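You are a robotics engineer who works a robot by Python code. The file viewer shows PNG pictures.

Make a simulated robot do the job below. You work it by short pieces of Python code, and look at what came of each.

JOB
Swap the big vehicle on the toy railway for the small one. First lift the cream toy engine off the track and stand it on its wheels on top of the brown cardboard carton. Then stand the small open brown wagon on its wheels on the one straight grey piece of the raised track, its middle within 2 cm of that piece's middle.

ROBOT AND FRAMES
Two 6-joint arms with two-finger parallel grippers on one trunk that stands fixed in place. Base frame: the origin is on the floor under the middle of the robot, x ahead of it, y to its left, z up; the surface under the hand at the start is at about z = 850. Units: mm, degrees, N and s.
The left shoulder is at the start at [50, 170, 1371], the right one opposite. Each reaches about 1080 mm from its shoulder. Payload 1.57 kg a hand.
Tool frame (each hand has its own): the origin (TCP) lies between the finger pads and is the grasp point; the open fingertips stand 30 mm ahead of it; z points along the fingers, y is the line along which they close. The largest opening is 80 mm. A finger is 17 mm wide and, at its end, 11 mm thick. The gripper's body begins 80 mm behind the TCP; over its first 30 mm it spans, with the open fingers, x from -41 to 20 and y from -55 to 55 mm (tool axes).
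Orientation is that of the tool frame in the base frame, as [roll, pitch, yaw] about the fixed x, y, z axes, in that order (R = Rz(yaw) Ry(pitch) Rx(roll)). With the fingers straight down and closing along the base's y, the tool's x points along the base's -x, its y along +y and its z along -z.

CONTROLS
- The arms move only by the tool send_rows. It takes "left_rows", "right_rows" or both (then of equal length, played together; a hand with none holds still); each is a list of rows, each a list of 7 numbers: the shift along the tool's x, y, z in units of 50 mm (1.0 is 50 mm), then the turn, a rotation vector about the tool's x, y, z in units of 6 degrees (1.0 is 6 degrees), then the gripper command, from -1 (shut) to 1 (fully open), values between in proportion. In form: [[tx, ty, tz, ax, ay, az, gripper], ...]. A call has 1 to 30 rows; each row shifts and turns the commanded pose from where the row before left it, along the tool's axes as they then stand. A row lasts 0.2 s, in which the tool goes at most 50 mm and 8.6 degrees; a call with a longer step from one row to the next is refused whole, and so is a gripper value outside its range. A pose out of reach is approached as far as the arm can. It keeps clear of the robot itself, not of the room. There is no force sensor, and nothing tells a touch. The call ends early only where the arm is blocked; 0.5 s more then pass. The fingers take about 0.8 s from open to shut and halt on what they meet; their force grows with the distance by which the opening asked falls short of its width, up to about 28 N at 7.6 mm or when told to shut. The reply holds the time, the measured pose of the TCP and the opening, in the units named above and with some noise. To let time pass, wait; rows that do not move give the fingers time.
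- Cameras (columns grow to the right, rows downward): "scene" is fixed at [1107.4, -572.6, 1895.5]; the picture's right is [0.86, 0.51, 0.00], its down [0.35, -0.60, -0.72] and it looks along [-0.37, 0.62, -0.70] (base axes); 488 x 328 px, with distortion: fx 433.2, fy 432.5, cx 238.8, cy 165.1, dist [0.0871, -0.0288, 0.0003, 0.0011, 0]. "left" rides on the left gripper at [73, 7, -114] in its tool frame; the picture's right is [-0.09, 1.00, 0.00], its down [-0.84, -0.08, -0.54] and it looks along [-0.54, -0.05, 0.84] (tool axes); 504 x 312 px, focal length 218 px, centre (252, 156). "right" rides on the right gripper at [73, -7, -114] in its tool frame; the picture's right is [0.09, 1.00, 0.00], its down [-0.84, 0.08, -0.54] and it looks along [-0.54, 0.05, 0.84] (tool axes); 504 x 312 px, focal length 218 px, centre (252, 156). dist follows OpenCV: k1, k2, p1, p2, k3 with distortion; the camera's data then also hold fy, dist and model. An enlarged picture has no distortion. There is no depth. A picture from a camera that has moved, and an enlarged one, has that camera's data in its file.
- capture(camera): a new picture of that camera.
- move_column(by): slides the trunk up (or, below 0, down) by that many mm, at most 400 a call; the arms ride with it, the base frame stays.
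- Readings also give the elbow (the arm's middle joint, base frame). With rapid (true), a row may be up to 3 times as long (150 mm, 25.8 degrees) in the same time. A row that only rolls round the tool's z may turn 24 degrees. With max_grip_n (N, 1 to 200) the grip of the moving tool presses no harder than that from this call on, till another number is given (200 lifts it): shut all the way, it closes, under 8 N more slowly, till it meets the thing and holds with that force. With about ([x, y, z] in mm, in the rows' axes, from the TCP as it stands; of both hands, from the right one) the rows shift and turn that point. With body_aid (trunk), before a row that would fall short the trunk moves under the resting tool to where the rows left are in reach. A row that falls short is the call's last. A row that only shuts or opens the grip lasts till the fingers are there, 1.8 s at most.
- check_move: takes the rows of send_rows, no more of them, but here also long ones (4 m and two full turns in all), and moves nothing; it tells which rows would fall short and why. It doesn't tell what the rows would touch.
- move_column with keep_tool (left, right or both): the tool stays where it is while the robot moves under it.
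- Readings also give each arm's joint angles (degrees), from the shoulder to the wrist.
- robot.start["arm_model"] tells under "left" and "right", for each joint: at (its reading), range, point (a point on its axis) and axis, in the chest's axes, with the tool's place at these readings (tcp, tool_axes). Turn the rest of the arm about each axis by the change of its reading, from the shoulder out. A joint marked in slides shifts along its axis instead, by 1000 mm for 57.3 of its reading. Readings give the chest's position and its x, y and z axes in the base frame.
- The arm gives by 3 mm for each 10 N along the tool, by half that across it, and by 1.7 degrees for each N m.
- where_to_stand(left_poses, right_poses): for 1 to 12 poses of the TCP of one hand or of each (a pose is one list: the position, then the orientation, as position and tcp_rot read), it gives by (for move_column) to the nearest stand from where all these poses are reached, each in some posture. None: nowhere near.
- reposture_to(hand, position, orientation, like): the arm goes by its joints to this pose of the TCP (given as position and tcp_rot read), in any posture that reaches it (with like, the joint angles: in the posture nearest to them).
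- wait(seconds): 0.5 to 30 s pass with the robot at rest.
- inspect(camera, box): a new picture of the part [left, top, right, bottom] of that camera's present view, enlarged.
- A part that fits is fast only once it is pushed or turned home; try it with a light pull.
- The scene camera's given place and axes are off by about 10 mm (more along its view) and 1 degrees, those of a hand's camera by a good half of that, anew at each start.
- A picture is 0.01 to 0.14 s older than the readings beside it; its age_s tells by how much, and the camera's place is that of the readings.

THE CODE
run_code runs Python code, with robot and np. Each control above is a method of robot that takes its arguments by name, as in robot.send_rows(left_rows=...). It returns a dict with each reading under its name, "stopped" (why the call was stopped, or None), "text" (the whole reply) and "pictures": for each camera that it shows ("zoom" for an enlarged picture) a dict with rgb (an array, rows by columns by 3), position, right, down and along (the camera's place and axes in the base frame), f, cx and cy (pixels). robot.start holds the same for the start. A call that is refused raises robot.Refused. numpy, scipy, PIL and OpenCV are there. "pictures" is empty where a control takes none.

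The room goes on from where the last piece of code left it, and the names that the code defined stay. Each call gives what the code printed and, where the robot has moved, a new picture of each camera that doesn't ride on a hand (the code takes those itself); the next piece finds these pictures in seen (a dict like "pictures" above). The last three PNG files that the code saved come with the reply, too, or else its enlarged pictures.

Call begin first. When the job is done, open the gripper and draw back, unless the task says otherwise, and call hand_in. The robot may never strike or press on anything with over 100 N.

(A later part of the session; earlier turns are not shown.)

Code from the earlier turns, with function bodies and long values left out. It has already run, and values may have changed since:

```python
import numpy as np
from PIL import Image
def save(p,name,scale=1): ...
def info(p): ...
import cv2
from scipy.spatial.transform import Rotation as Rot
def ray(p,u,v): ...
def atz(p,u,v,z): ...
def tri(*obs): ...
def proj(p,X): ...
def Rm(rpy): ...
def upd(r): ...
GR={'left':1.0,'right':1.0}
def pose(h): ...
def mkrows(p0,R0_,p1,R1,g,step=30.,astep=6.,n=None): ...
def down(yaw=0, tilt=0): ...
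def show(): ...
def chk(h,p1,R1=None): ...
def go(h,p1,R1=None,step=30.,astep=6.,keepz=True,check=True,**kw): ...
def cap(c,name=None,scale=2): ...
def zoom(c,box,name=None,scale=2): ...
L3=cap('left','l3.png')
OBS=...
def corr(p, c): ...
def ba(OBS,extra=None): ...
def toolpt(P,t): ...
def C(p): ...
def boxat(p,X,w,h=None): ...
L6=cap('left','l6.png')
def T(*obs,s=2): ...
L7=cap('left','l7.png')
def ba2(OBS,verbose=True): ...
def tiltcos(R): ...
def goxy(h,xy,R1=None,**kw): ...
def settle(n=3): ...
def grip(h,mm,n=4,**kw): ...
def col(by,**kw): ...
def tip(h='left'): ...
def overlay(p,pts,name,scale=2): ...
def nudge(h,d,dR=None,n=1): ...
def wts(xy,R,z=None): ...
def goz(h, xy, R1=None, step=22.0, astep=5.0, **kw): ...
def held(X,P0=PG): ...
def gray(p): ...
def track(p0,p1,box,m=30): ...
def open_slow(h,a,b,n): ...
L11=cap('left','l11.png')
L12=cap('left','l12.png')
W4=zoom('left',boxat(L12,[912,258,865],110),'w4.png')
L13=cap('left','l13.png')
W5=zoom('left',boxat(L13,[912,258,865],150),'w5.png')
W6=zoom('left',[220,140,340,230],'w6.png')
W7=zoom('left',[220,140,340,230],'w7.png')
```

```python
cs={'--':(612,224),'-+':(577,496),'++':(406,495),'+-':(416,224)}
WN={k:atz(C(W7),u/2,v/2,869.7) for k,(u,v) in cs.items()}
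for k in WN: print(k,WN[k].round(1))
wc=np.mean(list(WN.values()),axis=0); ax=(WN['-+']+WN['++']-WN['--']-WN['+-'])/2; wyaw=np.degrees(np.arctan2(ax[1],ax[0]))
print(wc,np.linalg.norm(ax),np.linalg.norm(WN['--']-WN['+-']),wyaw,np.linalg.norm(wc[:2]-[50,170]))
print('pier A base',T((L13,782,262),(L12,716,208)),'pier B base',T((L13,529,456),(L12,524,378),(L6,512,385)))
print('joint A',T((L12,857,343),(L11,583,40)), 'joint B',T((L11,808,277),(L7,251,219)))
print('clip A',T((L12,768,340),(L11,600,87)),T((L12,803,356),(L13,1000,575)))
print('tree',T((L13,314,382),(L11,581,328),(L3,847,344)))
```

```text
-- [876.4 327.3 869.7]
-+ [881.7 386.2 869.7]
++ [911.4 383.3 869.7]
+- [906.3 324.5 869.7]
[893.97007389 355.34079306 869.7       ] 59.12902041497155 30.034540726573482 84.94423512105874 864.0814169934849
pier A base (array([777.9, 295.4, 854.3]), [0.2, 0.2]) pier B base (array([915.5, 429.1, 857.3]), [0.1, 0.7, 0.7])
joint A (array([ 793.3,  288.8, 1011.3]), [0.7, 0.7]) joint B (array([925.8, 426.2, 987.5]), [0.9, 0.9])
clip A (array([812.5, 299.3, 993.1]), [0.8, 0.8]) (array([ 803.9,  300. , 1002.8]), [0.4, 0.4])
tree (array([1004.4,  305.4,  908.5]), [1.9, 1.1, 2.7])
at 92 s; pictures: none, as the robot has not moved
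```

```python
from scipy.spatial import cKDTree
CC=np.array([1099,109.])
def polar(th,r): return CC+r*np.array([-np.cos(np.radians(th)),np.sin(np.radians(th))])
env=[]
for th in np.arange(0,100,0.5):
    for r_ in np.arange(348,397,4):
        for z in (985,993,1001,1009,1018): env.append([*polar(th,r_),z])
for th0 in (0,30,60,90):
    for th in np.arange(th0-4,th0+4.1,0.5):
        for r_ in (338,342,346):
            for z in np.arange(972,1012,4): env.append([*polar(th,r_),z])
    for a in range(0,360,15):
        for z in np.arange(850,990,4): env.append([*(polar(th0,372)+17*np.array([np.cos(np.radians(a)),np.sin(np.radians(a))])),z])
for y in np.arange(-150,110,3):
    for x in np.arange(704,753,4): env.append([x,y,1018])
for z in np.arange(845,910,3):
    for a in range(0,360,15): env.append([1005+(31-(z-845)*0.4)*np.cos(np.radians(a)),306+(31-(z-845)*0.4)*np.sin(np.radians(a)),z])
env=np.array(env)
def dbox(q,lo,hi): return np.linalg.norm(np.maximum(np.maximum(np.array(lo)-q,q-np.array(hi)),0),axis=1).min()
def clear(p,R,w=50,yb=42):
    q=R.inv().apply(env-p); out={}
    out['fing']=dbox(q,[-12,-w/2-18,-80],[12,w/2+18,30]); out['body']=dbox(q,[-41,-yb,-128],[20,yb,-80])
    out['cam']=dbox(q,[20,-12,-150],[98,26,-92])
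    rr=np.maximum(np.hypot(q[:,0],q[:,1])-38,0); zz=np.maximum(np.maximum(-200-q[:,2],q[:,2]+110),0); out['wrist']=np.hypot(rr,zz).min()
    wp=p+R.apply([0,0,-220]); out['pitch']=np.linalg.norm(env-wp,axis=1).min()-55; out['arm']=wp[2]-34-1018
    return {k:int(round(v)) for k,v in out.items()}
wd=ax/np.linalg.norm(ax); wd[2]=0
for s in (0,10,18):
    for th in (20,25,30,35):
        R=down(wyaw,-th); tp=np.array([*(wc[:2]-wd[:2]*s),859]); print(s,th,clear(tp-R.apply([0,0,30]),R))
SZ=zoom('scene',[0,235,90,328],'sz.png')
im=np.array(Image.fromarray(L11['rgb'].astype(np.uint8)).resize((1008,624),Image.LANCZOS))
for th in range(20,95,3):
    for r_,z,cl in ((348,1018,(255,0,0)),(348,985,(0,0,255)),(396,1018,(255,0,0))):
        u,v=2*proj(C(L11),[*polar(th,r_),z]); cv2.circle(im,(int(u),int(v)),2,cl,-1)
Image.fromarray(im).save('m.png')
```

```text
0 20 {'fing': 22, 'body': 0, 'cam': 44, 'wrist': 22, 'pitch': 56, 'arm': 42}
0 25 {'fing': 28, 'body': 5, 'cam': 45, 'wrist': 30, 'pitch': 57, 'arm': 34}
0 30 {'fing': 33, 'body': 12, 'cam': 49, 'wrist': 32, 'pitch': 57, 'arm': 24}
0 35 {'fing': 33, 'body': 19, 'cam': 55, 'wrist': 34, 'pitch': 57, 'arm': 12}
10 20 {'fing': 26, 'body': 4, 'cam': 45, 'wrist': 29, 'pitch': 60, 'arm': 42}
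10 25 {'fing': 31, 'body': 11, 'cam': 48, 'wrist': 32, 'pitch': 61, 'arm': 34}
10 30 {'fing': 31, 'body': 17, 'cam': 53, 'wrist': 34, 'pitch': 61, 'arm': 24}
10 35 {'fing': 31, 'body': 24, 'cam': 59, 'wrist': 38, 'pitch': 61, 'arm': 12}
18 20 {'fing': 29, 'body': 9, 'cam': 47, 'wrist': 32, 'pitch': 63, 'arm': 42}
18 25 {'fing': 29, 'body': 16, 'cam': 51, 'wrist': 33, 'pitch': 63, 'arm': 34}
18 30 {'fing': 29, 'body': 22, 'cam': 57, 'wrist': 37, 'pitch': 63, 'arm': 24}
18 35 {'fing': 32, 'body': 28, 'cam': 62, 'wrist': 41, 'pitch': 64, 'arm': 12}
at 92 s; pictures: sz.png, m.png
```

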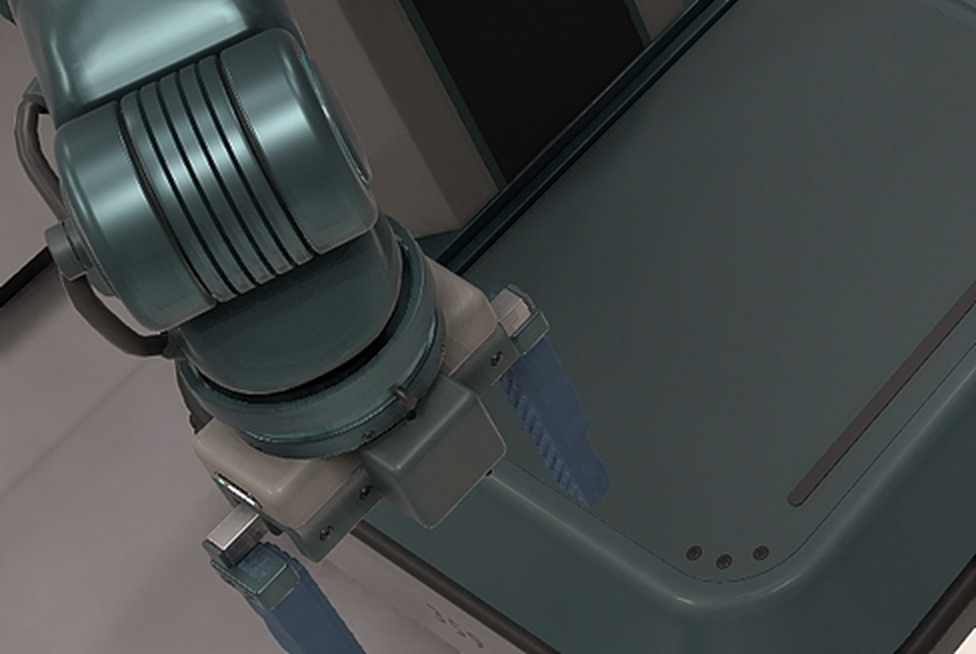

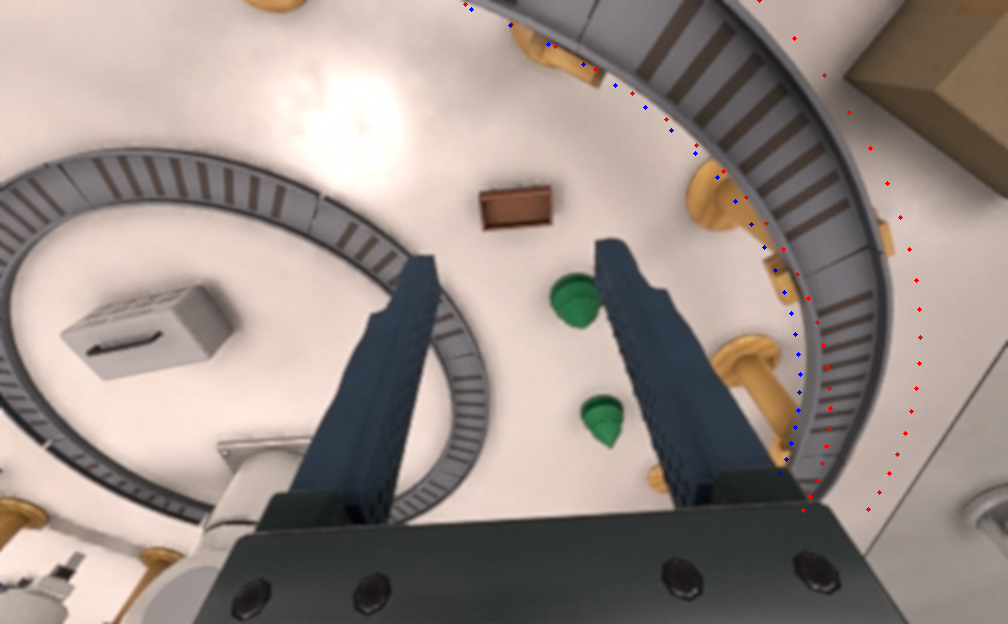

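```python
low=[[*polar(th,r_),z] for th in np.arange(30,100,0.5) for r_ in (348,352,356) for z in (970,975,980)]
env=np.vstack([env,low])
def clear(p,R,w=50,yb=43):
    q=R.inv().apply(env-p); out={}
    out['fing']=dbox(q,[-12,-w/2-18,-80],[12,w/2+18,30]); out['body']=dbox(q,[-21,-yb,-128],[21,yb,-80]); out['bump']=dbox(q,[-42,-18,-132],[0,18,-80])
    out['cam']=dbox(q,[20,-12,-150],[98,26,-92])
    rr=np.maximum(np.hypot(q[:,0],q[:,1])-38,0); zz=np.maximum(np.maximum(-200-q[:,2],q[:,2]+110),0); out['wrist']=np.hypot(rr,zz).min()
    wp=p+R.apply([0,0,-220]); out['pitch']=np.linalg.norm(env-wp,axis=1).min()-55; out['arm']=wp[2]-34-1018
    return {k:int(round(v)) for k,v in out.items()}
RW=down(wyaw,-27)
for s in (5,10):
  for z in (861,880,900,920,940):
    tp=np.array([*(wc[:2]-wd[:2]*s),z]); print(s,z,clear(tp-RW.apply([0,0,30]),RW))
tp=np.array([*(wc[:2]-wd[:2]*70),935]); pw=tp-RW.apply([0,0,30]); print(pw,clear(pw,RW))
goz('left',pw[:2],RW,astep=4); grip('left',50,n=2); settle(); show(); print(tip())
L14=cap('left','l14.png')
```

```text
5 861 {'fing': 23, 'body': 18, 'bump': 26, 'cam': 47, 'wrist': 32, 'pitch': 61, 'arm': 32}
5 880 {'fing': 18, 'body': 18, 'bump': 27, 'cam': 46, 'wrist': 32, 'pitch': 74, 'arm': 51}
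5 900 {'fing': 12, 'body': 18, 'bump': 26, 'cam': 46, 'wrist': 36, 'pitch': 88, 'arm': 71}
5 920 {'fing': 6, 'body': 20, 'bump': 32, 'cam': 48, 'wrist': 48, 'pitch': 103, 'arm': 91}
5 940 {'fing': 1, 'body': 34, 'bump': 47, 'cam': 56, 'wrist': 61, 'pitch': 119, 'arm': 111}
10 861 {'fing': 26, 'body': 21, 'bump': 30, 'cam': 49, 'wrist': 33, 'pitch': 62, 'arm': 32}
10 880 {'fing': 21, 'body': 21, 'bump': 30, 'cam': 48, 'wrist': 33, 'pitch': 75, 'arm': 51}
10 900 {'fing': 15, 'body': 21, 'bump': 30, 'cam': 48, 'wrist': 37, 'pitch': 89, 'arm': 71}
10 920 {'fing': 9, 'body': 23, 'bump': 35, 'cam': 49, 'wrist': 49, 'pitch': 104, 'arm': 91}
10 940 {'fing': 3, 'body': 36, 'bump': 49, 'cam': 57, 'wrist': 63, 'pitch': 121, 'arm': 111}
[886.60106322 272.04640899 961.73019573] {'fing': 29, 'body': 54, 'bump': 71, 'cam': 78, 'wrist': 78, 'pitch': 128, 'arm': 106}
Traceback (most recent call last):
  File "code40", line 16, in <module>
    goz('left',pw[:2],RW,astep=4); grip('left',50,n=2); settle(); show(); print(tip())
    ~~~^^^^^^^^^^^^^^^^^^^^^^^^^^
  File "code26", line 13, in goz
    raise RuntimeError(t)
RuntimeError: left hand would fall short: row 1, 2, 4 (row 1: joint 2, 3 at its end (1 is at the shoulder); short by 5.0 mm and 2.0 degrees; no clear posture reaches the last pose from here; with body_aid the robot looks for a place from which the rows are in reach)
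at 92 s; pictures: scene
```

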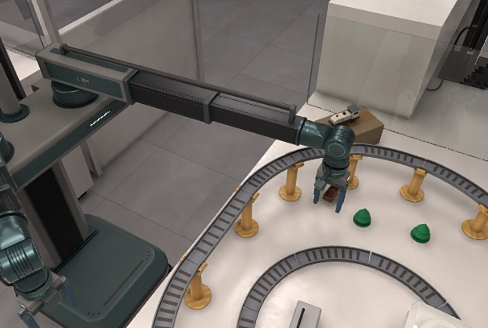

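```python
def arcrows(h,xy,R1,dz=0,step=22.,astep=4.):
    p0,R0_=pose(h); rv=(R0_.inv()*R1).as_rotvec(degrees=True)
    n=max(1,int(np.ceil(max(np.linalg.norm(np.array(xy[:2])-p0[:2])/step,np.linalg.norm(rv)/astep))))
    rows=[];pp,RR=p0,R0_;path=[]
    for i in range(1,n+1):
        f=i/n; R=R0_*Rot.from_rotvec(rv*f,degrees=True)
        p=np.array([*(p0[:2]+(np.array(xy[:2])-p0[:2])*f),p0[2]+220*(tiltcos(R0_)-tiltcos(R))+dz*f])
        rows+=mkrows(pp,RR,p,R,GR[h],n=1); pp,RR=p,R; path.append((p,R))
    return rows,path
def goa(h,xy,R1=None,step=22.,astep=4.,**kw):
    R1=pose(h)[1] if R1 is None else R1
    for dz in (0,-1,1,-2,2,-3,3):
        rows,path=arcrows(h,xy,R1,dz,step,astep)
        t=robot.check_move(**{h+'_rows':rows})['text']
        if 'every row is in reach' in t:
            r=upd(robot.send_rows(**{h+'_rows':rows},**kw))
            if r['stopped']: print('STOPPED',r['stopped'])
            return r
    raise RuntimeError(t)
tp=np.array([*(wc[:2]-wd[:2]*80),935]); pw=tp-RW.apply([0,0,30])
rows,path=arcrows('left',pw[:2],RW)
print([min(clear(p,R,56).values()) for p,R in path])
goa('left',pw[:2],RW); grip('left',50,n=2); settle(); show(); print(tip())
L14=cap('left','l14.png')
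```

```text
[52, 49, 46, 43, 39, 35, 30]
left [884.3, 260.7, 966.1] [-180.0, 27.1, -95.0] 49.7 [-0.6, 0.0, 12.1, 12.1, -27.0, -87.9, 86.1]
right [501.4, -378.6, 941.9] [-179.9, -0.1, 180.0] 80.0 [24.9, 0.0, 2.7, 2.7, 0.0, -90.0, -24.9]
chest [1.4, -0.9, 1163.0] t 96.1 stopped None
[885.49110064 274.31434264 939.39361586]
at 96 s; pictures: scene, l14.png
```

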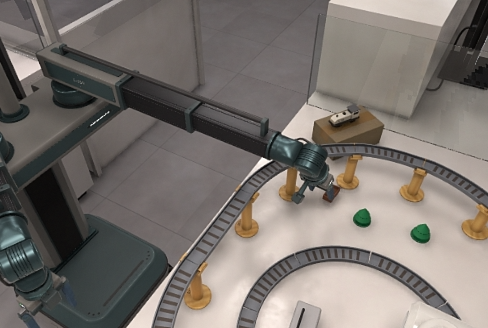

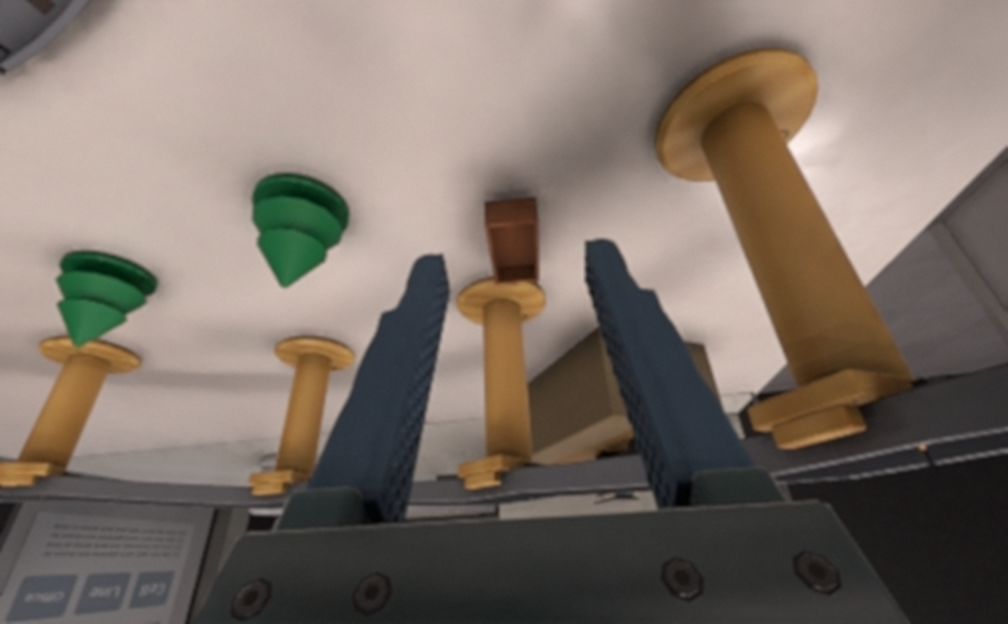

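```python
W8=zoom('left',[210,85,306,150],'w8.png')
RR=down(62,-52); pr,Rr=pose('right'); wr=pr+Rr.apply([0,0,-220]); t=wr+RR.apply([0,0,220]); print(t)
goa('right',[pr[0],pr[1]],down(62),astep=6); goa('right',t[:2],RR); 
col(-40); settle(); show(); print(tip())
R1=cap('right','r1.png')
RZ=zoom('right',[*(proj(R1,[800,200,980])-[70,43]),*(proj(R1,[800,200,980])+[70,43])],'rz.png')
```

```text
[ 583.17267245 -225.14614419 1026.45380527]
left [885.3, 260.2, 926.3] [-180.0, 27.1, -95.0] 49.7 [-0.6, 0.0, 12.2, 12.2, -27.0, -87.9, 86.1]
right [582.3, -226.0, 987.4] [-179.9, 52.4, -117.9] 80.0 [25.0, 0.0, 2.7, 2.7, 52.3, -87.6, -88.3]
chest [2.1, -1.0, 1121.8] t 104.0 stopped None
[886.49110064 273.81434264 899.59361586]
at 104 s; pictures: scene, w8.png, r1.png, rz.png
```

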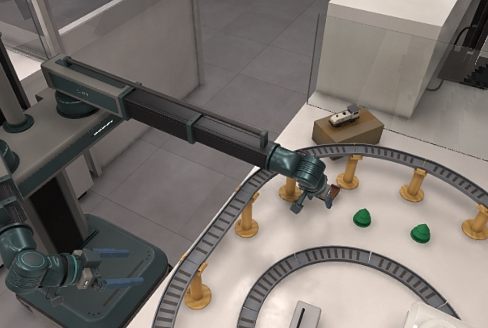

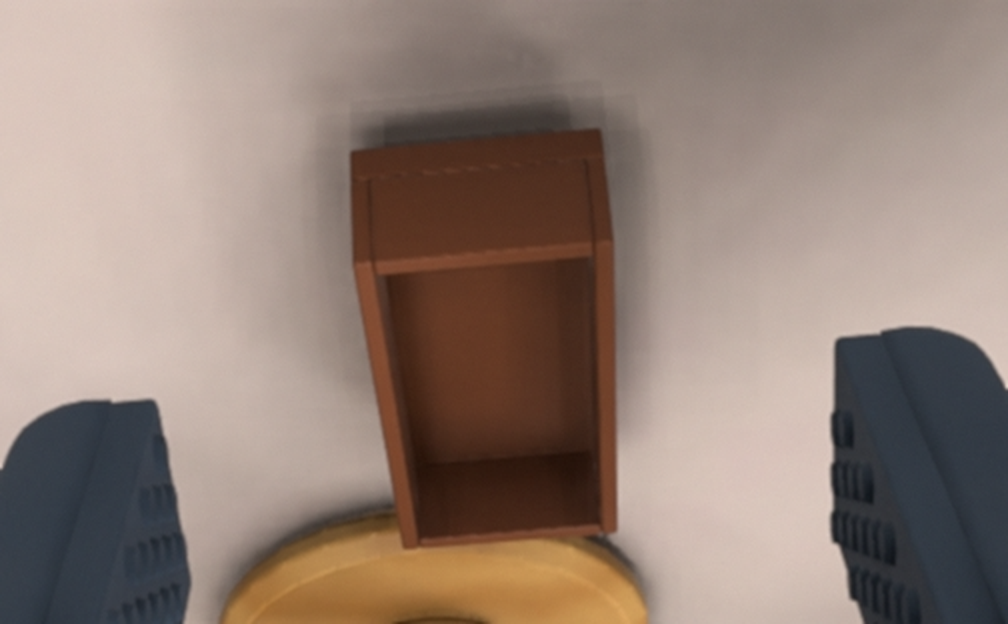

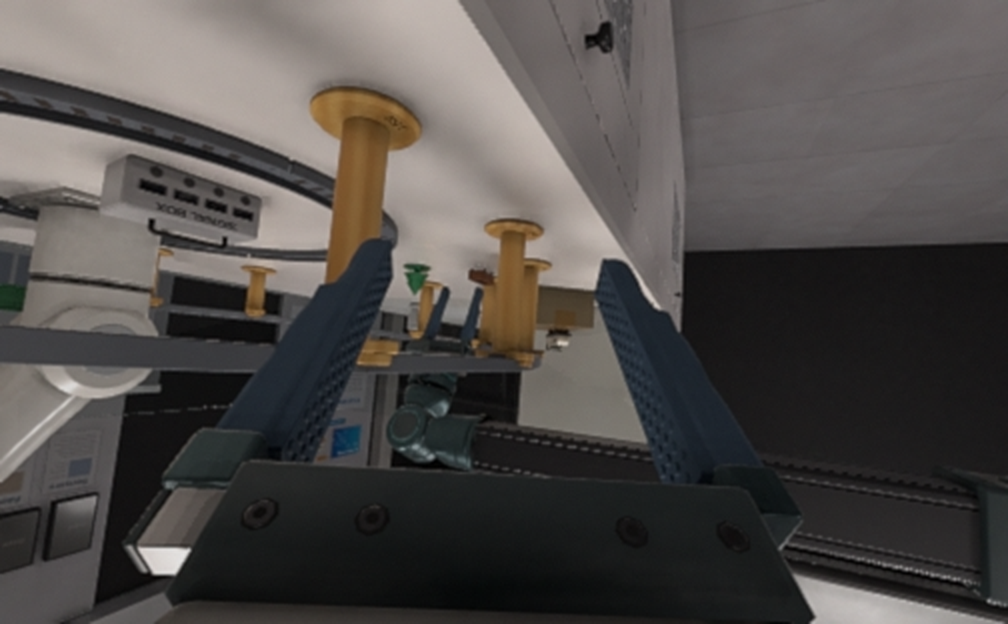

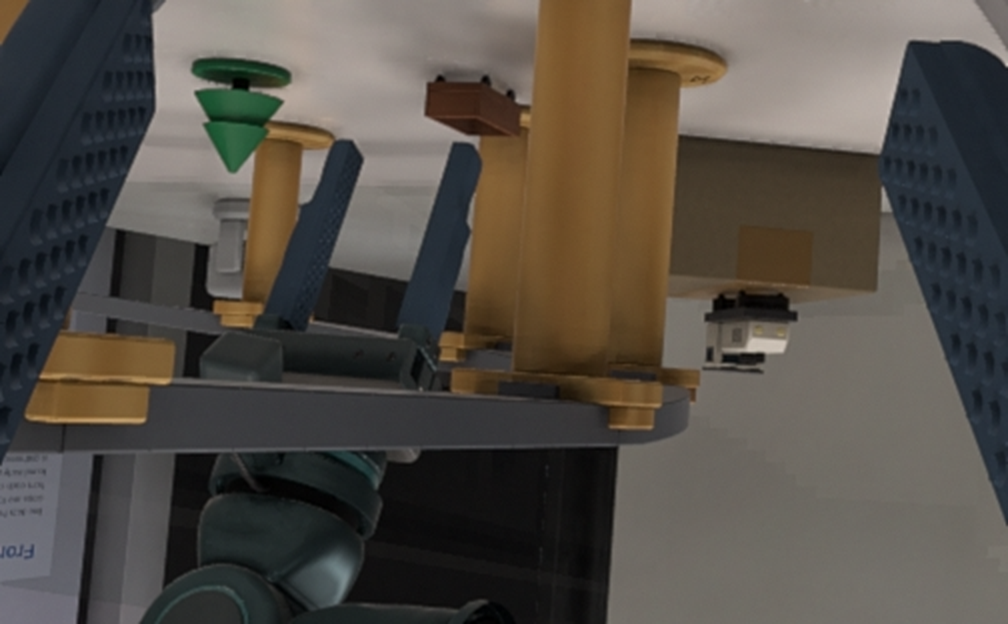

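```python
RZ2=zoom('right',[215,122,265,153],'rz2.png'); info(RZ2)
W9=zoom('left',[200,95,320,170],'w9.png'); info(W9)
o={'--':[(W7,612,224),(W8,612,239)],'-+':[(W7,577,496),(W8,617,532)],'++':[(W7,406,495),(W8,403,548)],'+-':[(W7,416,224),(W8,354,266)],'b--':[(W7,596,158),(W8,600,129)],'b+-':[(W7,412,158),(W8,351,151)]}
for k in o: print(k,T(*o[k]))
```

```text
{'position': [524.6, -347.9, 998.6], 'right': [-0.9051, 0.4183, -0.0757], 'down': [-0.0326, 0.1093, 0.9935], 'along': [0.4238, 0.9018, -0.0853], 'f': 2191.9, 'cx': 372.8, 'cy': 342.2, 'age_s': 0.022}
{'position': [867.8, 143.6, 993.9], 'right': [-0.9846, 0.1696, 0.0419], 'down': [0.1212, 0.4906, 0.8629], 'along': [0.1257, 0.8548, -0.5036], 'f': 906.0, 'cx': 218.7, 'cy': 253.8, 'age_s': 0.023}
-- (array([877. , 323.2, 875.5]), [0.5, 0.5])
-+ (array([882.3, 380. , 875.9]), [0.4, 0.4])
++ (array([911. , 377.6, 875.5]), [0.5, 0.5])
+- (array([905.8, 320.3, 876.1]), [0.8, 0.8])
b-- (array([877. , 321.7, 860.3]), [0.5, 0.5])
b+- (array([905.6, 319.8, 859.4]), [0.7, 0.7])
at 104 s; pictures: rz2.png, w9.png
```

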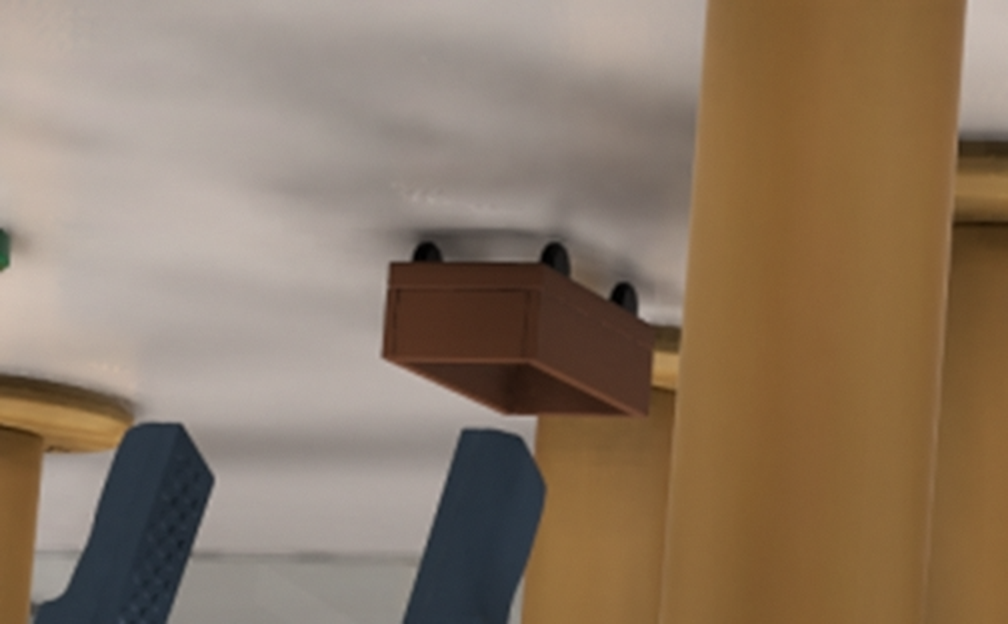

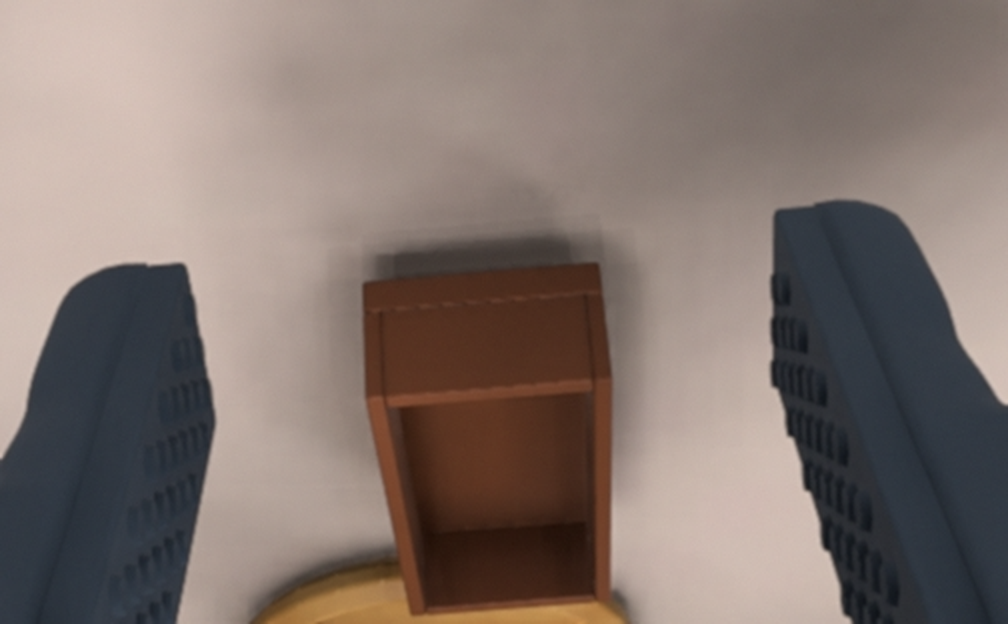

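```python
for k,uv in {'--':(611,377),'-+':(610,600),'++':(411,615),'+-':(366,400),'b--':(599,263),'b+-':(363,284)}.items():
    o[k].append((W9,*uv)); print(k,T(*o[k]),T(*o[k][1:]))
col(-22); settle(); show(); print(tip())
W10=zoom('left',[200,115,320,190],'w10.png'); PW10=pose('left')
R2=cap('right','r2.png')
RZ3=zoom('right',[200,122,270,166],'rz3.png')
```

```text
-- (array([876.8, 326.6, 871.3]), [0.5, 1.2, 0.8]) (array([877.2, 337.9, 862.8]), [0.1, 0.1])
-+ (array([882.2, 385.1, 871.3]), [0.5, 1.2, 0.8]) (array([882.9, 399. , 863.4]), [0.1, 0.1])
++ (array([911.5, 382.1, 871.5]), [0.5, 1.1, 0.7]) (array([913.7, 394.5, 864.3]), [0.2, 0.2])
+- (array([906.2, 323.7, 871.9]), [0.7, 1.4, 0.8]) (array([908.4, 335.7, 862.9]), [0.3, 0.3])
b-- (array([876.7, 325.7, 855. ]), [0.5, 1.4, 0.9]) (array([877.2, 339.5, 843.2]), [0.0, 0.0])
b+- (array([906., 323., 855.]), [0.6, 1.3, 0.8]) (array([908.3, 335.1, 844.7]), [0.3, 0.3])
left [884.4, 261.4, 903.4] [-180.0, 27.1, -95.0] 49.7 [-0.6, 0.0, 12.1, 12.1, -27.0, -87.9, 86.1]
right [582.2, -226.5, 966.1] [-179.9, 52.4, -117.9] 80.0 [25.0, 0.0, 2.7, 2.7, 52.3, -87.5, -88.3]
chest [1.9, 0.0, 1101.2] t 105.4 stopped None
[885.59110064 275.01434264 876.69361586]
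at 105 s; pictures: scene, w10.png, r2.png, rz3.png
```

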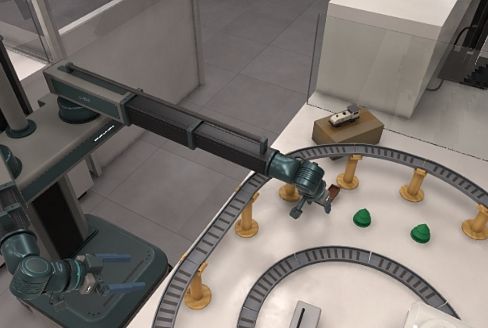

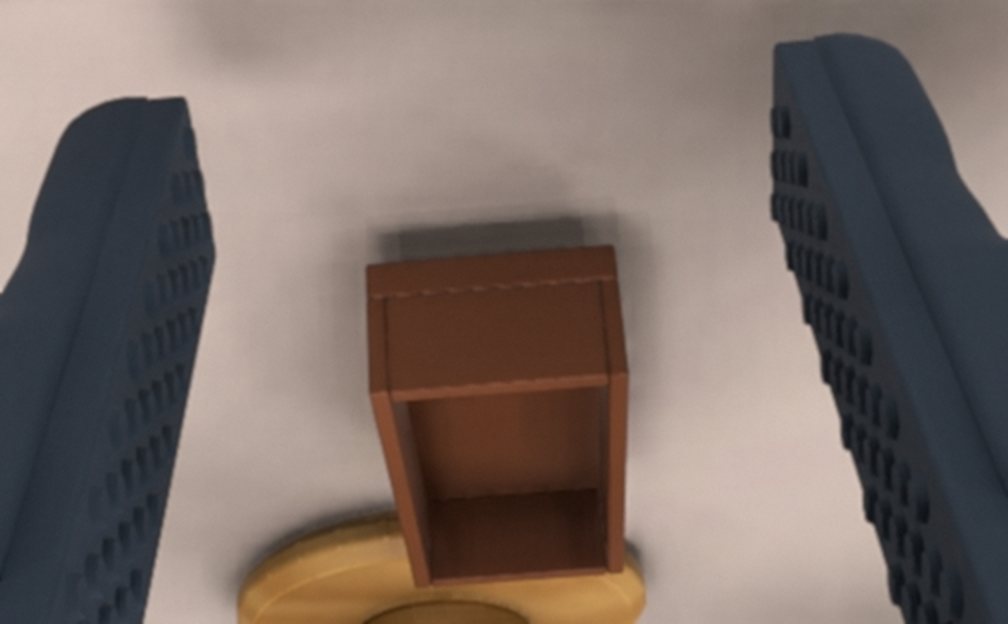

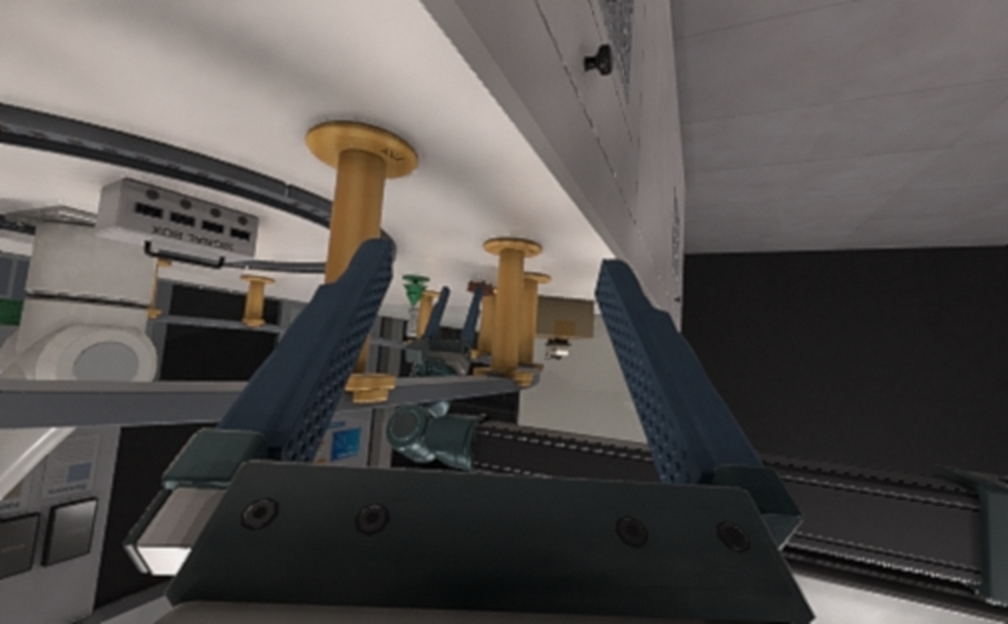

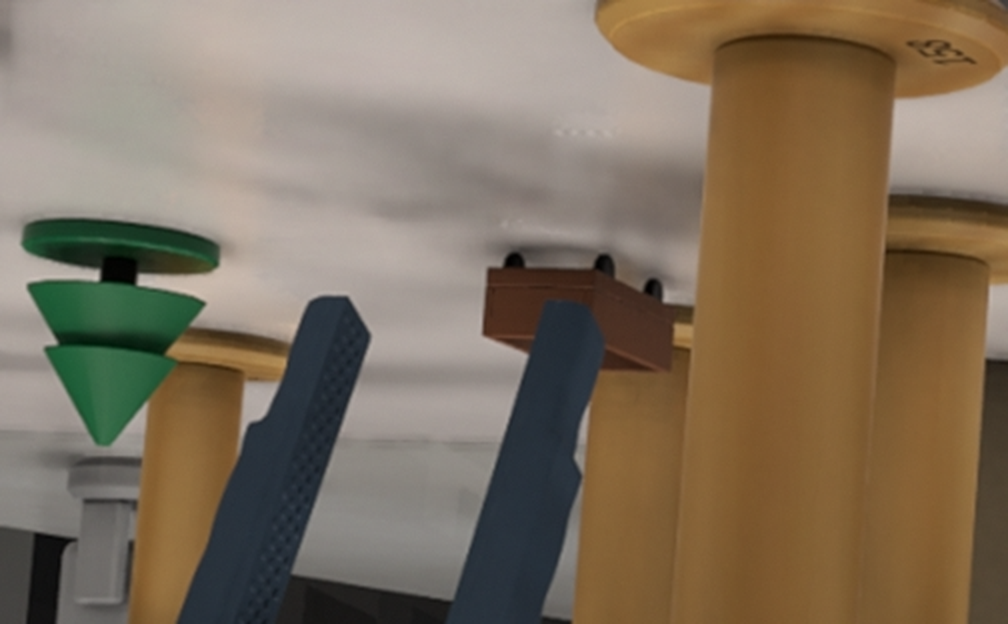

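```python
col(-13); settle()
wc=np.array([894.2,354.4,871.5])
def tipgo(tp,R=None,step=10):
    R=pose('left')[1] if R is None else R
    return goa('left',(np.array([tp[0],tp[1],0])-R.apply([0,0,30]))[:2],R,step=step)
tipgo(wc-wd*42); settle(); show(); print(tip(),clear(*pose('left')))
L15=cap('left','l15.png')
R3=zoom('right',[170,125,310,212],'r3.png')
SZ=zoom('scene',[260,135,380,235],'sz.png')
```

```text
left [887.8, 298.9, 891.8] [180.0, 27.0, -95.0] 49.7 [2.0, 0.0, 12.3, 12.3, -26.9, -86.8, 83.8]
right [583.4, -225.3, 953.7] [-179.9, 52.2, -117.8] 80.0 [25.0, 0.0, 2.7, 2.7, 52.2, -87.5, -88.3]
chest [0.7, -0.2, 1087.4] t 108.7 stopped None
[888.98703638 312.46788786 865.06980427] {'fing': 31, 'body': 28, 'bump': 49, 'cam': 62, 'wrist': 44, 'pitch': 74, 'arm': 36}
at 109 s; pictures: scene, l15.png, r3.png, sz.png
```

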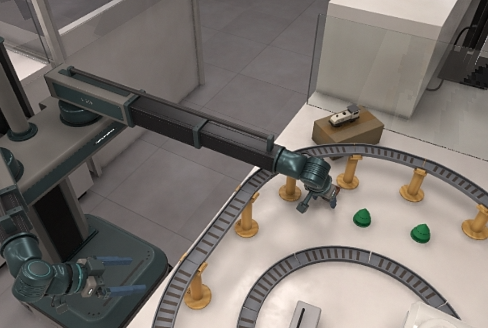

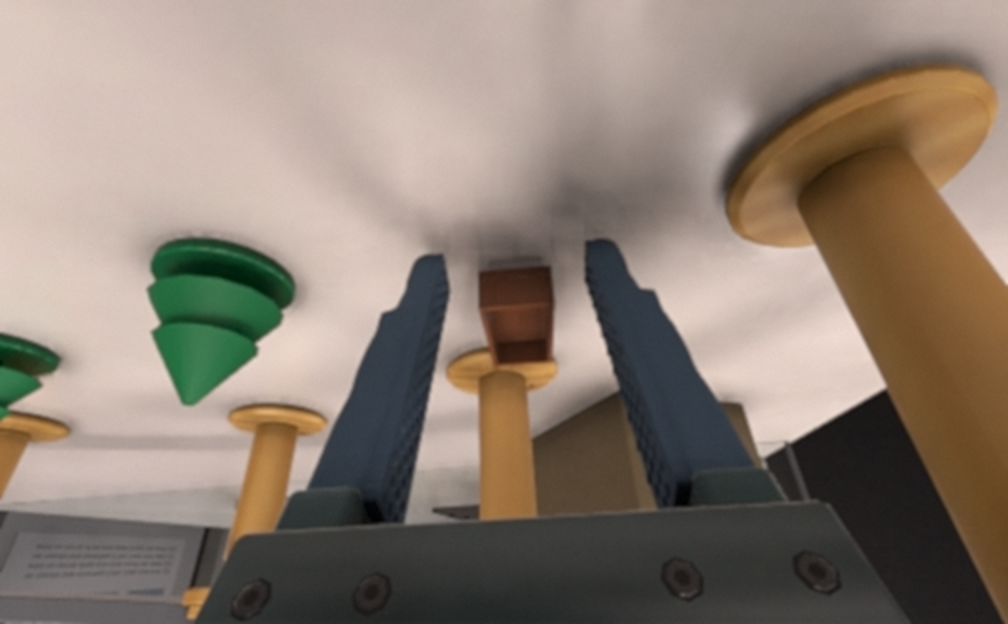

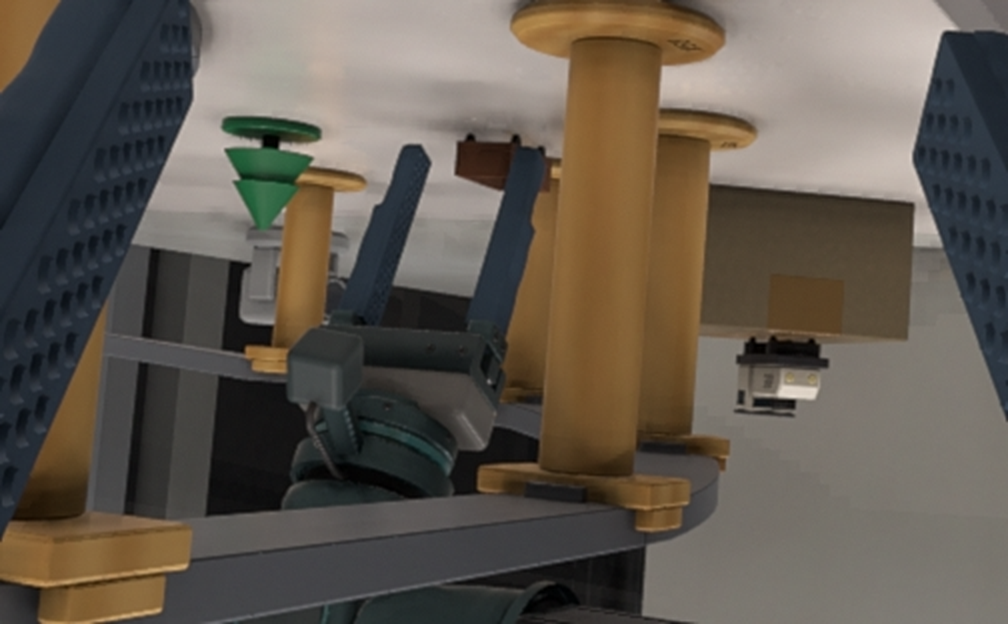

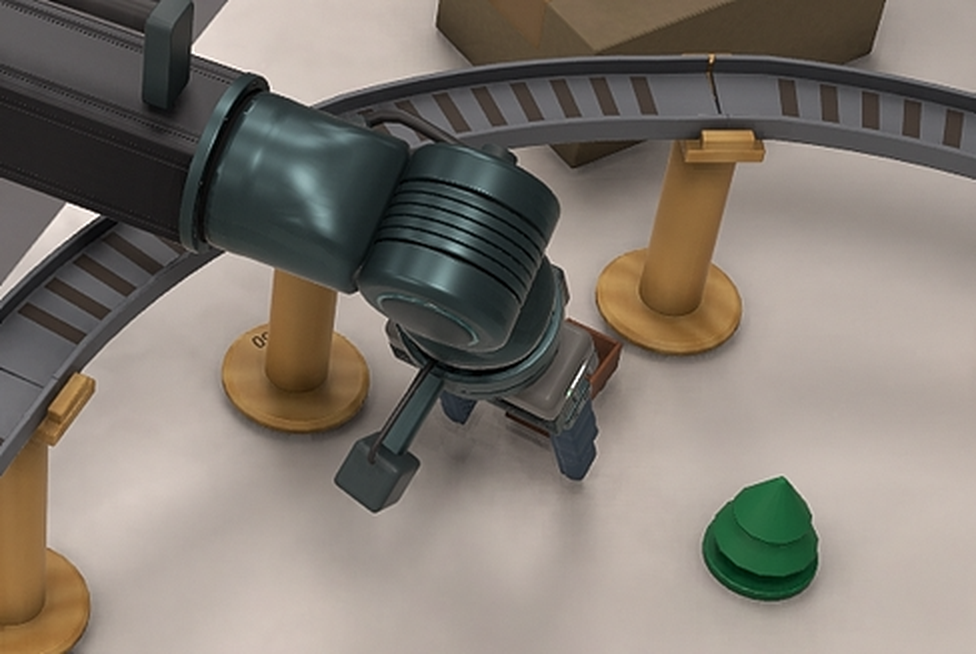

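```python
nudge('left',wd*32+np.array([0.5,0,0]),n=4); settle(); show(); print(tip(),clear(*pose('left')))
La=zoom('left',[180,85,340,185],'la.png')
grip('left',38,n=2); grip('left',0,n=6,max_grip_n=10); settle(); show()
Lb=zoom('left',[180,85,340,185],'lb.png'); PW=pose('left')
R4=zoom('right',[205,128,275,172],'r4.png')
```

```text
left [893.6, 329.2, 890.8] [179.9, 27.0, -95.0] 49.7 [4.2, 0.0, 12.4, 12.4, -26.7, -85.8, 81.9]
right [583.5, -225.3, 953.7] [-179.9, 52.2, -117.8] 80.0 [25.0, 0.0, 2.7, 2.7, 52.2, -87.5, -88.3]
chest [0.7, -0.2, 1087.4] t 110.4 stopped None
[894.73487396 342.77243066 864.06984499] {'fing': 28, 'body': 24, 'bump': 33, 'cam': 52, 'wrist': 35, 'pitch': 67, 'arm': 35}
left [893.9, 329.2, 891.0] [179.8, 27.3, -95.1] 30.0 [4.1, 0.0, 12.5, 12.5, -26.9, -85.9, 81.8]
right [583.4, -225.3, 953.7] [-179.9, 52.2, -117.8] 80.0 [25.0, 0.0, 2.7, 2.7, 52.2, -87.5, -88.3]
chest [0.7, -0.2, 1087.4] t 114.2 stopped None
at 114 s; pictures: scene, la.png, lb.png, r4.png
```

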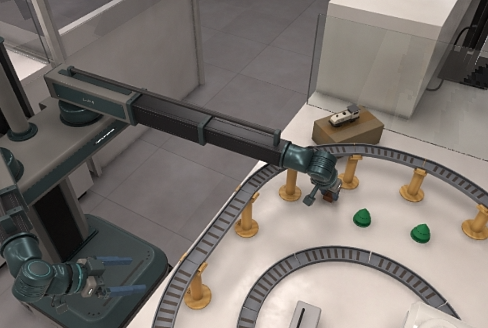

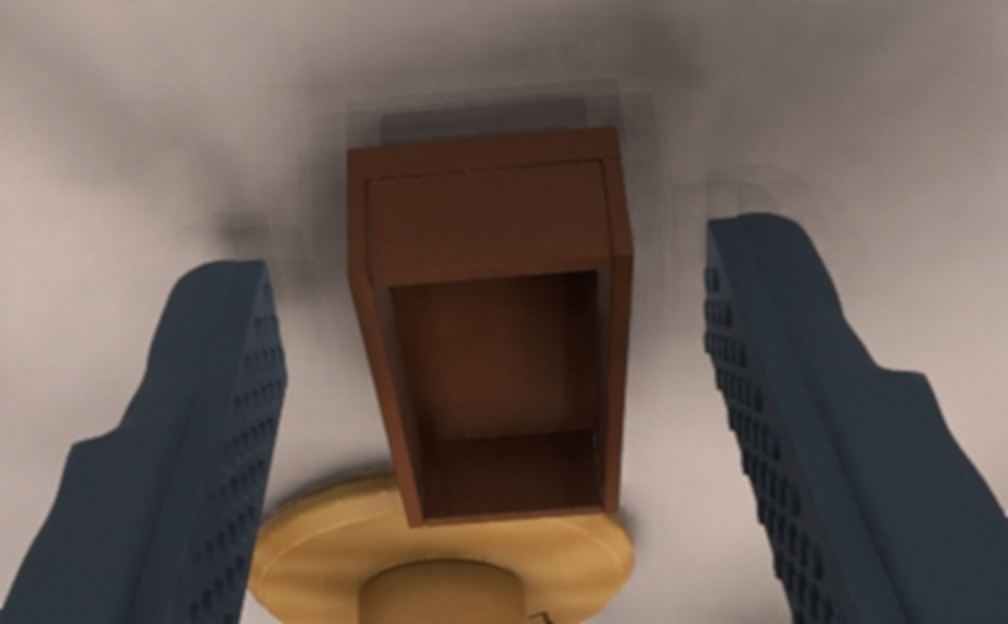

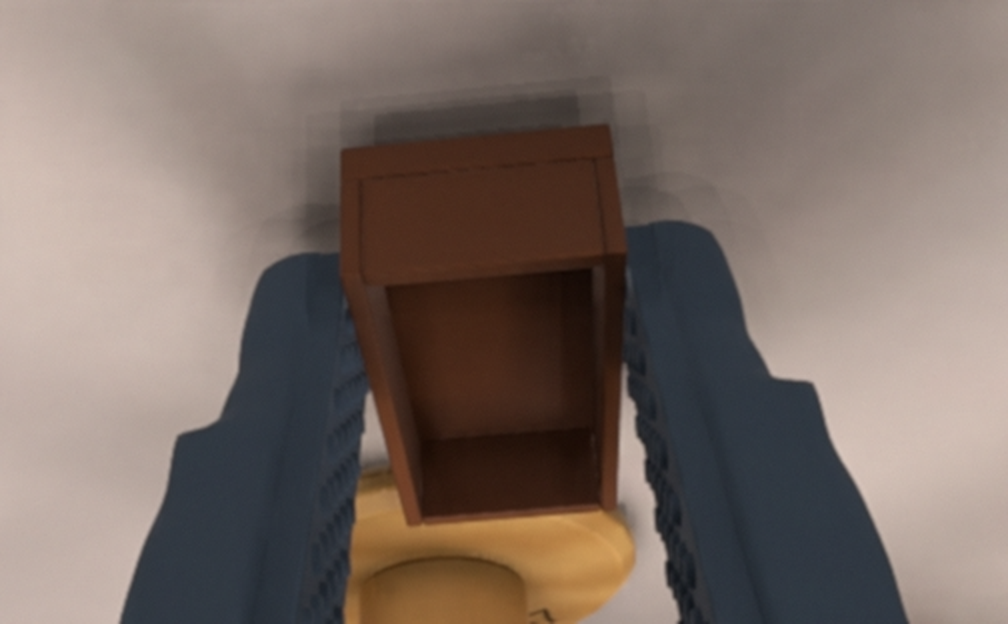

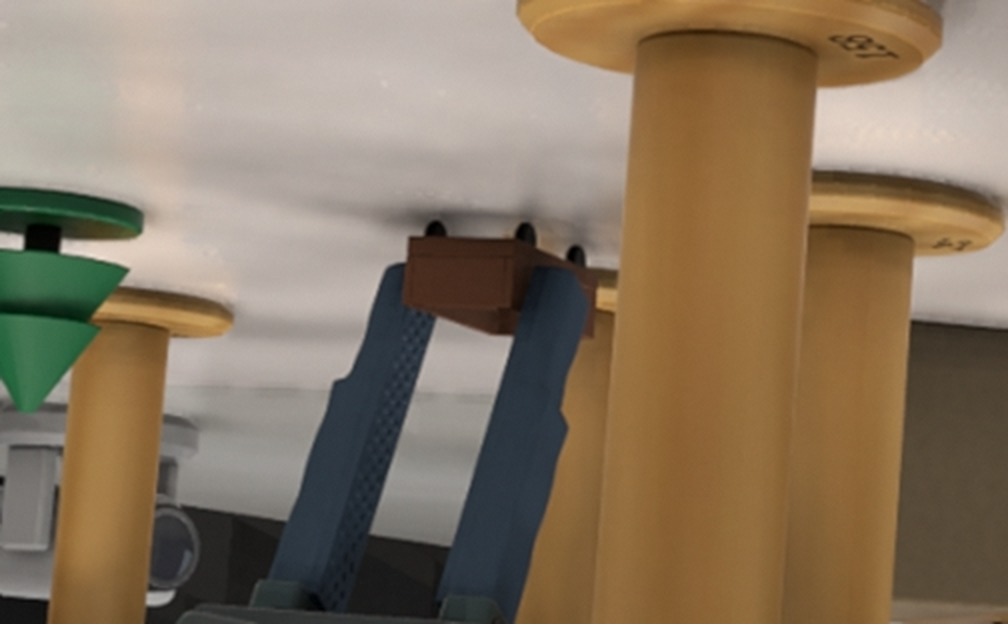

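```python
col(8); settle()
Lc=zoom('left',[180,85,340,185]); print(track(Lb,Lc,(175,70,310,150)))
RW2=Rot.from_euler('z',5,degrees=True)*PW[1]
tipgo([889,290],step=12); tipgo([903,243],RW2,step=12); settle(); show(); print(tip(),clear(*pose('left')))
Ld=zoom('left',[180,85,340,185],'ld.png'); print(track(Lb,Ld,(175,70,310,150)))
R5=zoom('right',[185,122,255,166],'r5.png')
```

```text
[-0.12 -0.    0.97]
left [905.8, 230.0, 898.8] [179.7, 27.1, -90.2] 30.0 [-2.7, 0.0, 13.0, 13.0, -27.1, -91.3, 92.3]
right [582.3, -224.2, 960.1] [-179.9, 52.3, -117.8] 80.0 [25.0, 0.0, 2.7, 2.7, 52.3, -87.5, -88.3]
chest [1.3, -0.1, 1095.0] t 119.0 stopped None
[905.69062584 243.66662493 872.09398195] {'fing': 54, 'body': 81, 'bump': 94, 'cam': 118, 'wrist': 99, 'pitch': 114, 'arm': 43}
[ 0.01 -0.4   0.77]
at 119 s; pictures: scene, ld.png, r5.png
```

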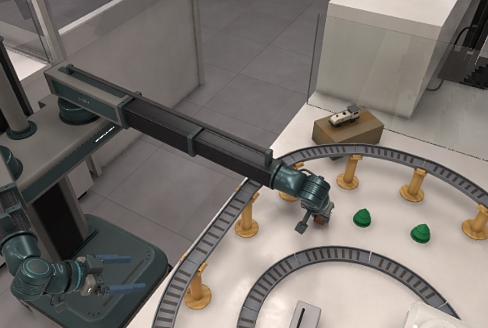

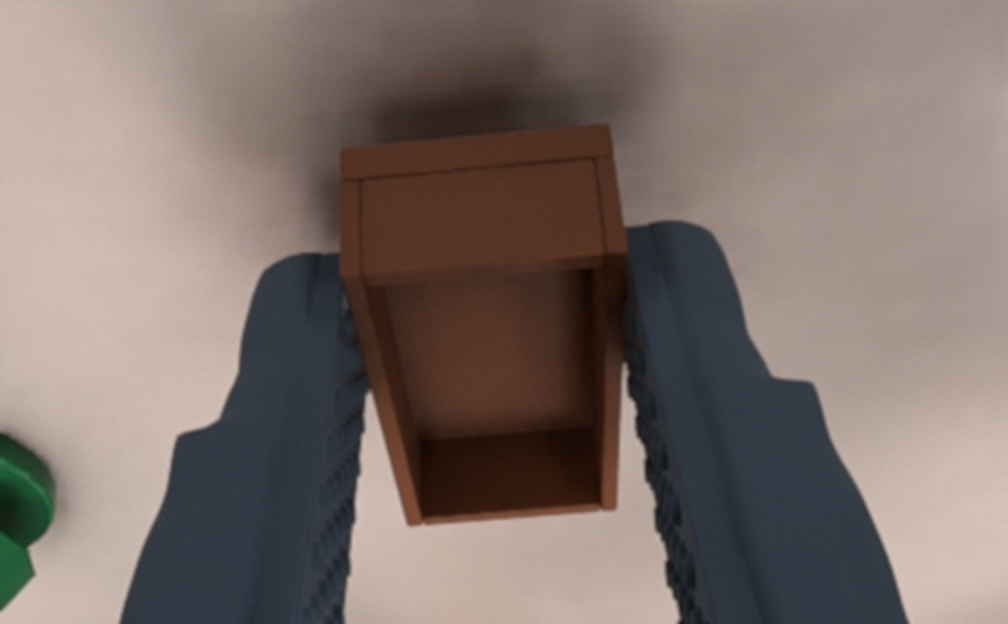

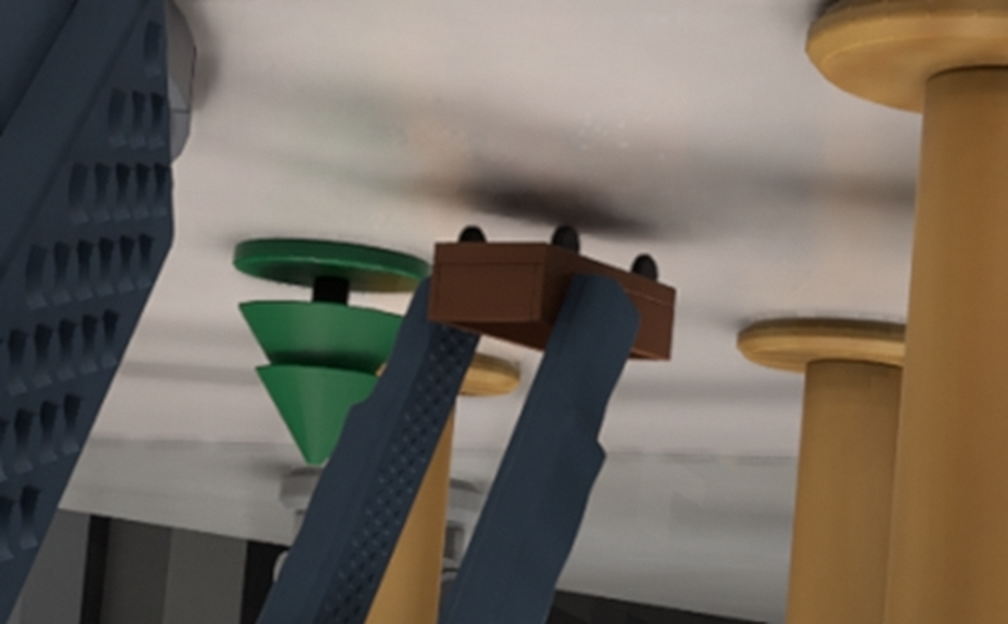

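```python
col(-8); settle(); show()
R6=zoom('right',[185,122,255,166],'r6.png')
open_slow('left',29,52,6); settle()
Le=zoom('left',[180,85,340,185],'le.png'); print(track(Ld,Le,(180,70,300,150)))
R7=zoom('right',[185,122,255,166],'r7.png'); show()
```

```text
left [904.5, 229.2, 892.1] [179.7, 27.2, -90.2] 30.0 [-2.7, 0.0, 13.0, 13.0, -27.1, -91.3, 92.3]
right [580.4, -225.4, 951.9] [-179.9, 52.4, -117.8] 80.0 [25.0, 0.0, 2.7, 2.7, 52.3, -87.6, -88.3]
chest [1.4, 0.2, 1088.1] t 120.2 stopped None
[3.85 7.04 0.8 ]
left [904.5, 230.7, 890.0] [-179.8, 26.9, -90.1] 51.8 [-2.7, 0.0, 13.0, 13.0, -26.9, -91.0, 92.3]
right [581.6, -225.4, 953.0] [-179.9, 52.2, -117.9] 80.0 [25.0, 0.0, 2.7, 2.7, 52.3, -87.6, -88.3]
chest [1.7, 0.3, 1088.1] t 122.7 stopped None
at 123 s; pictures: scene, r6.png, le.png, r7.png
```

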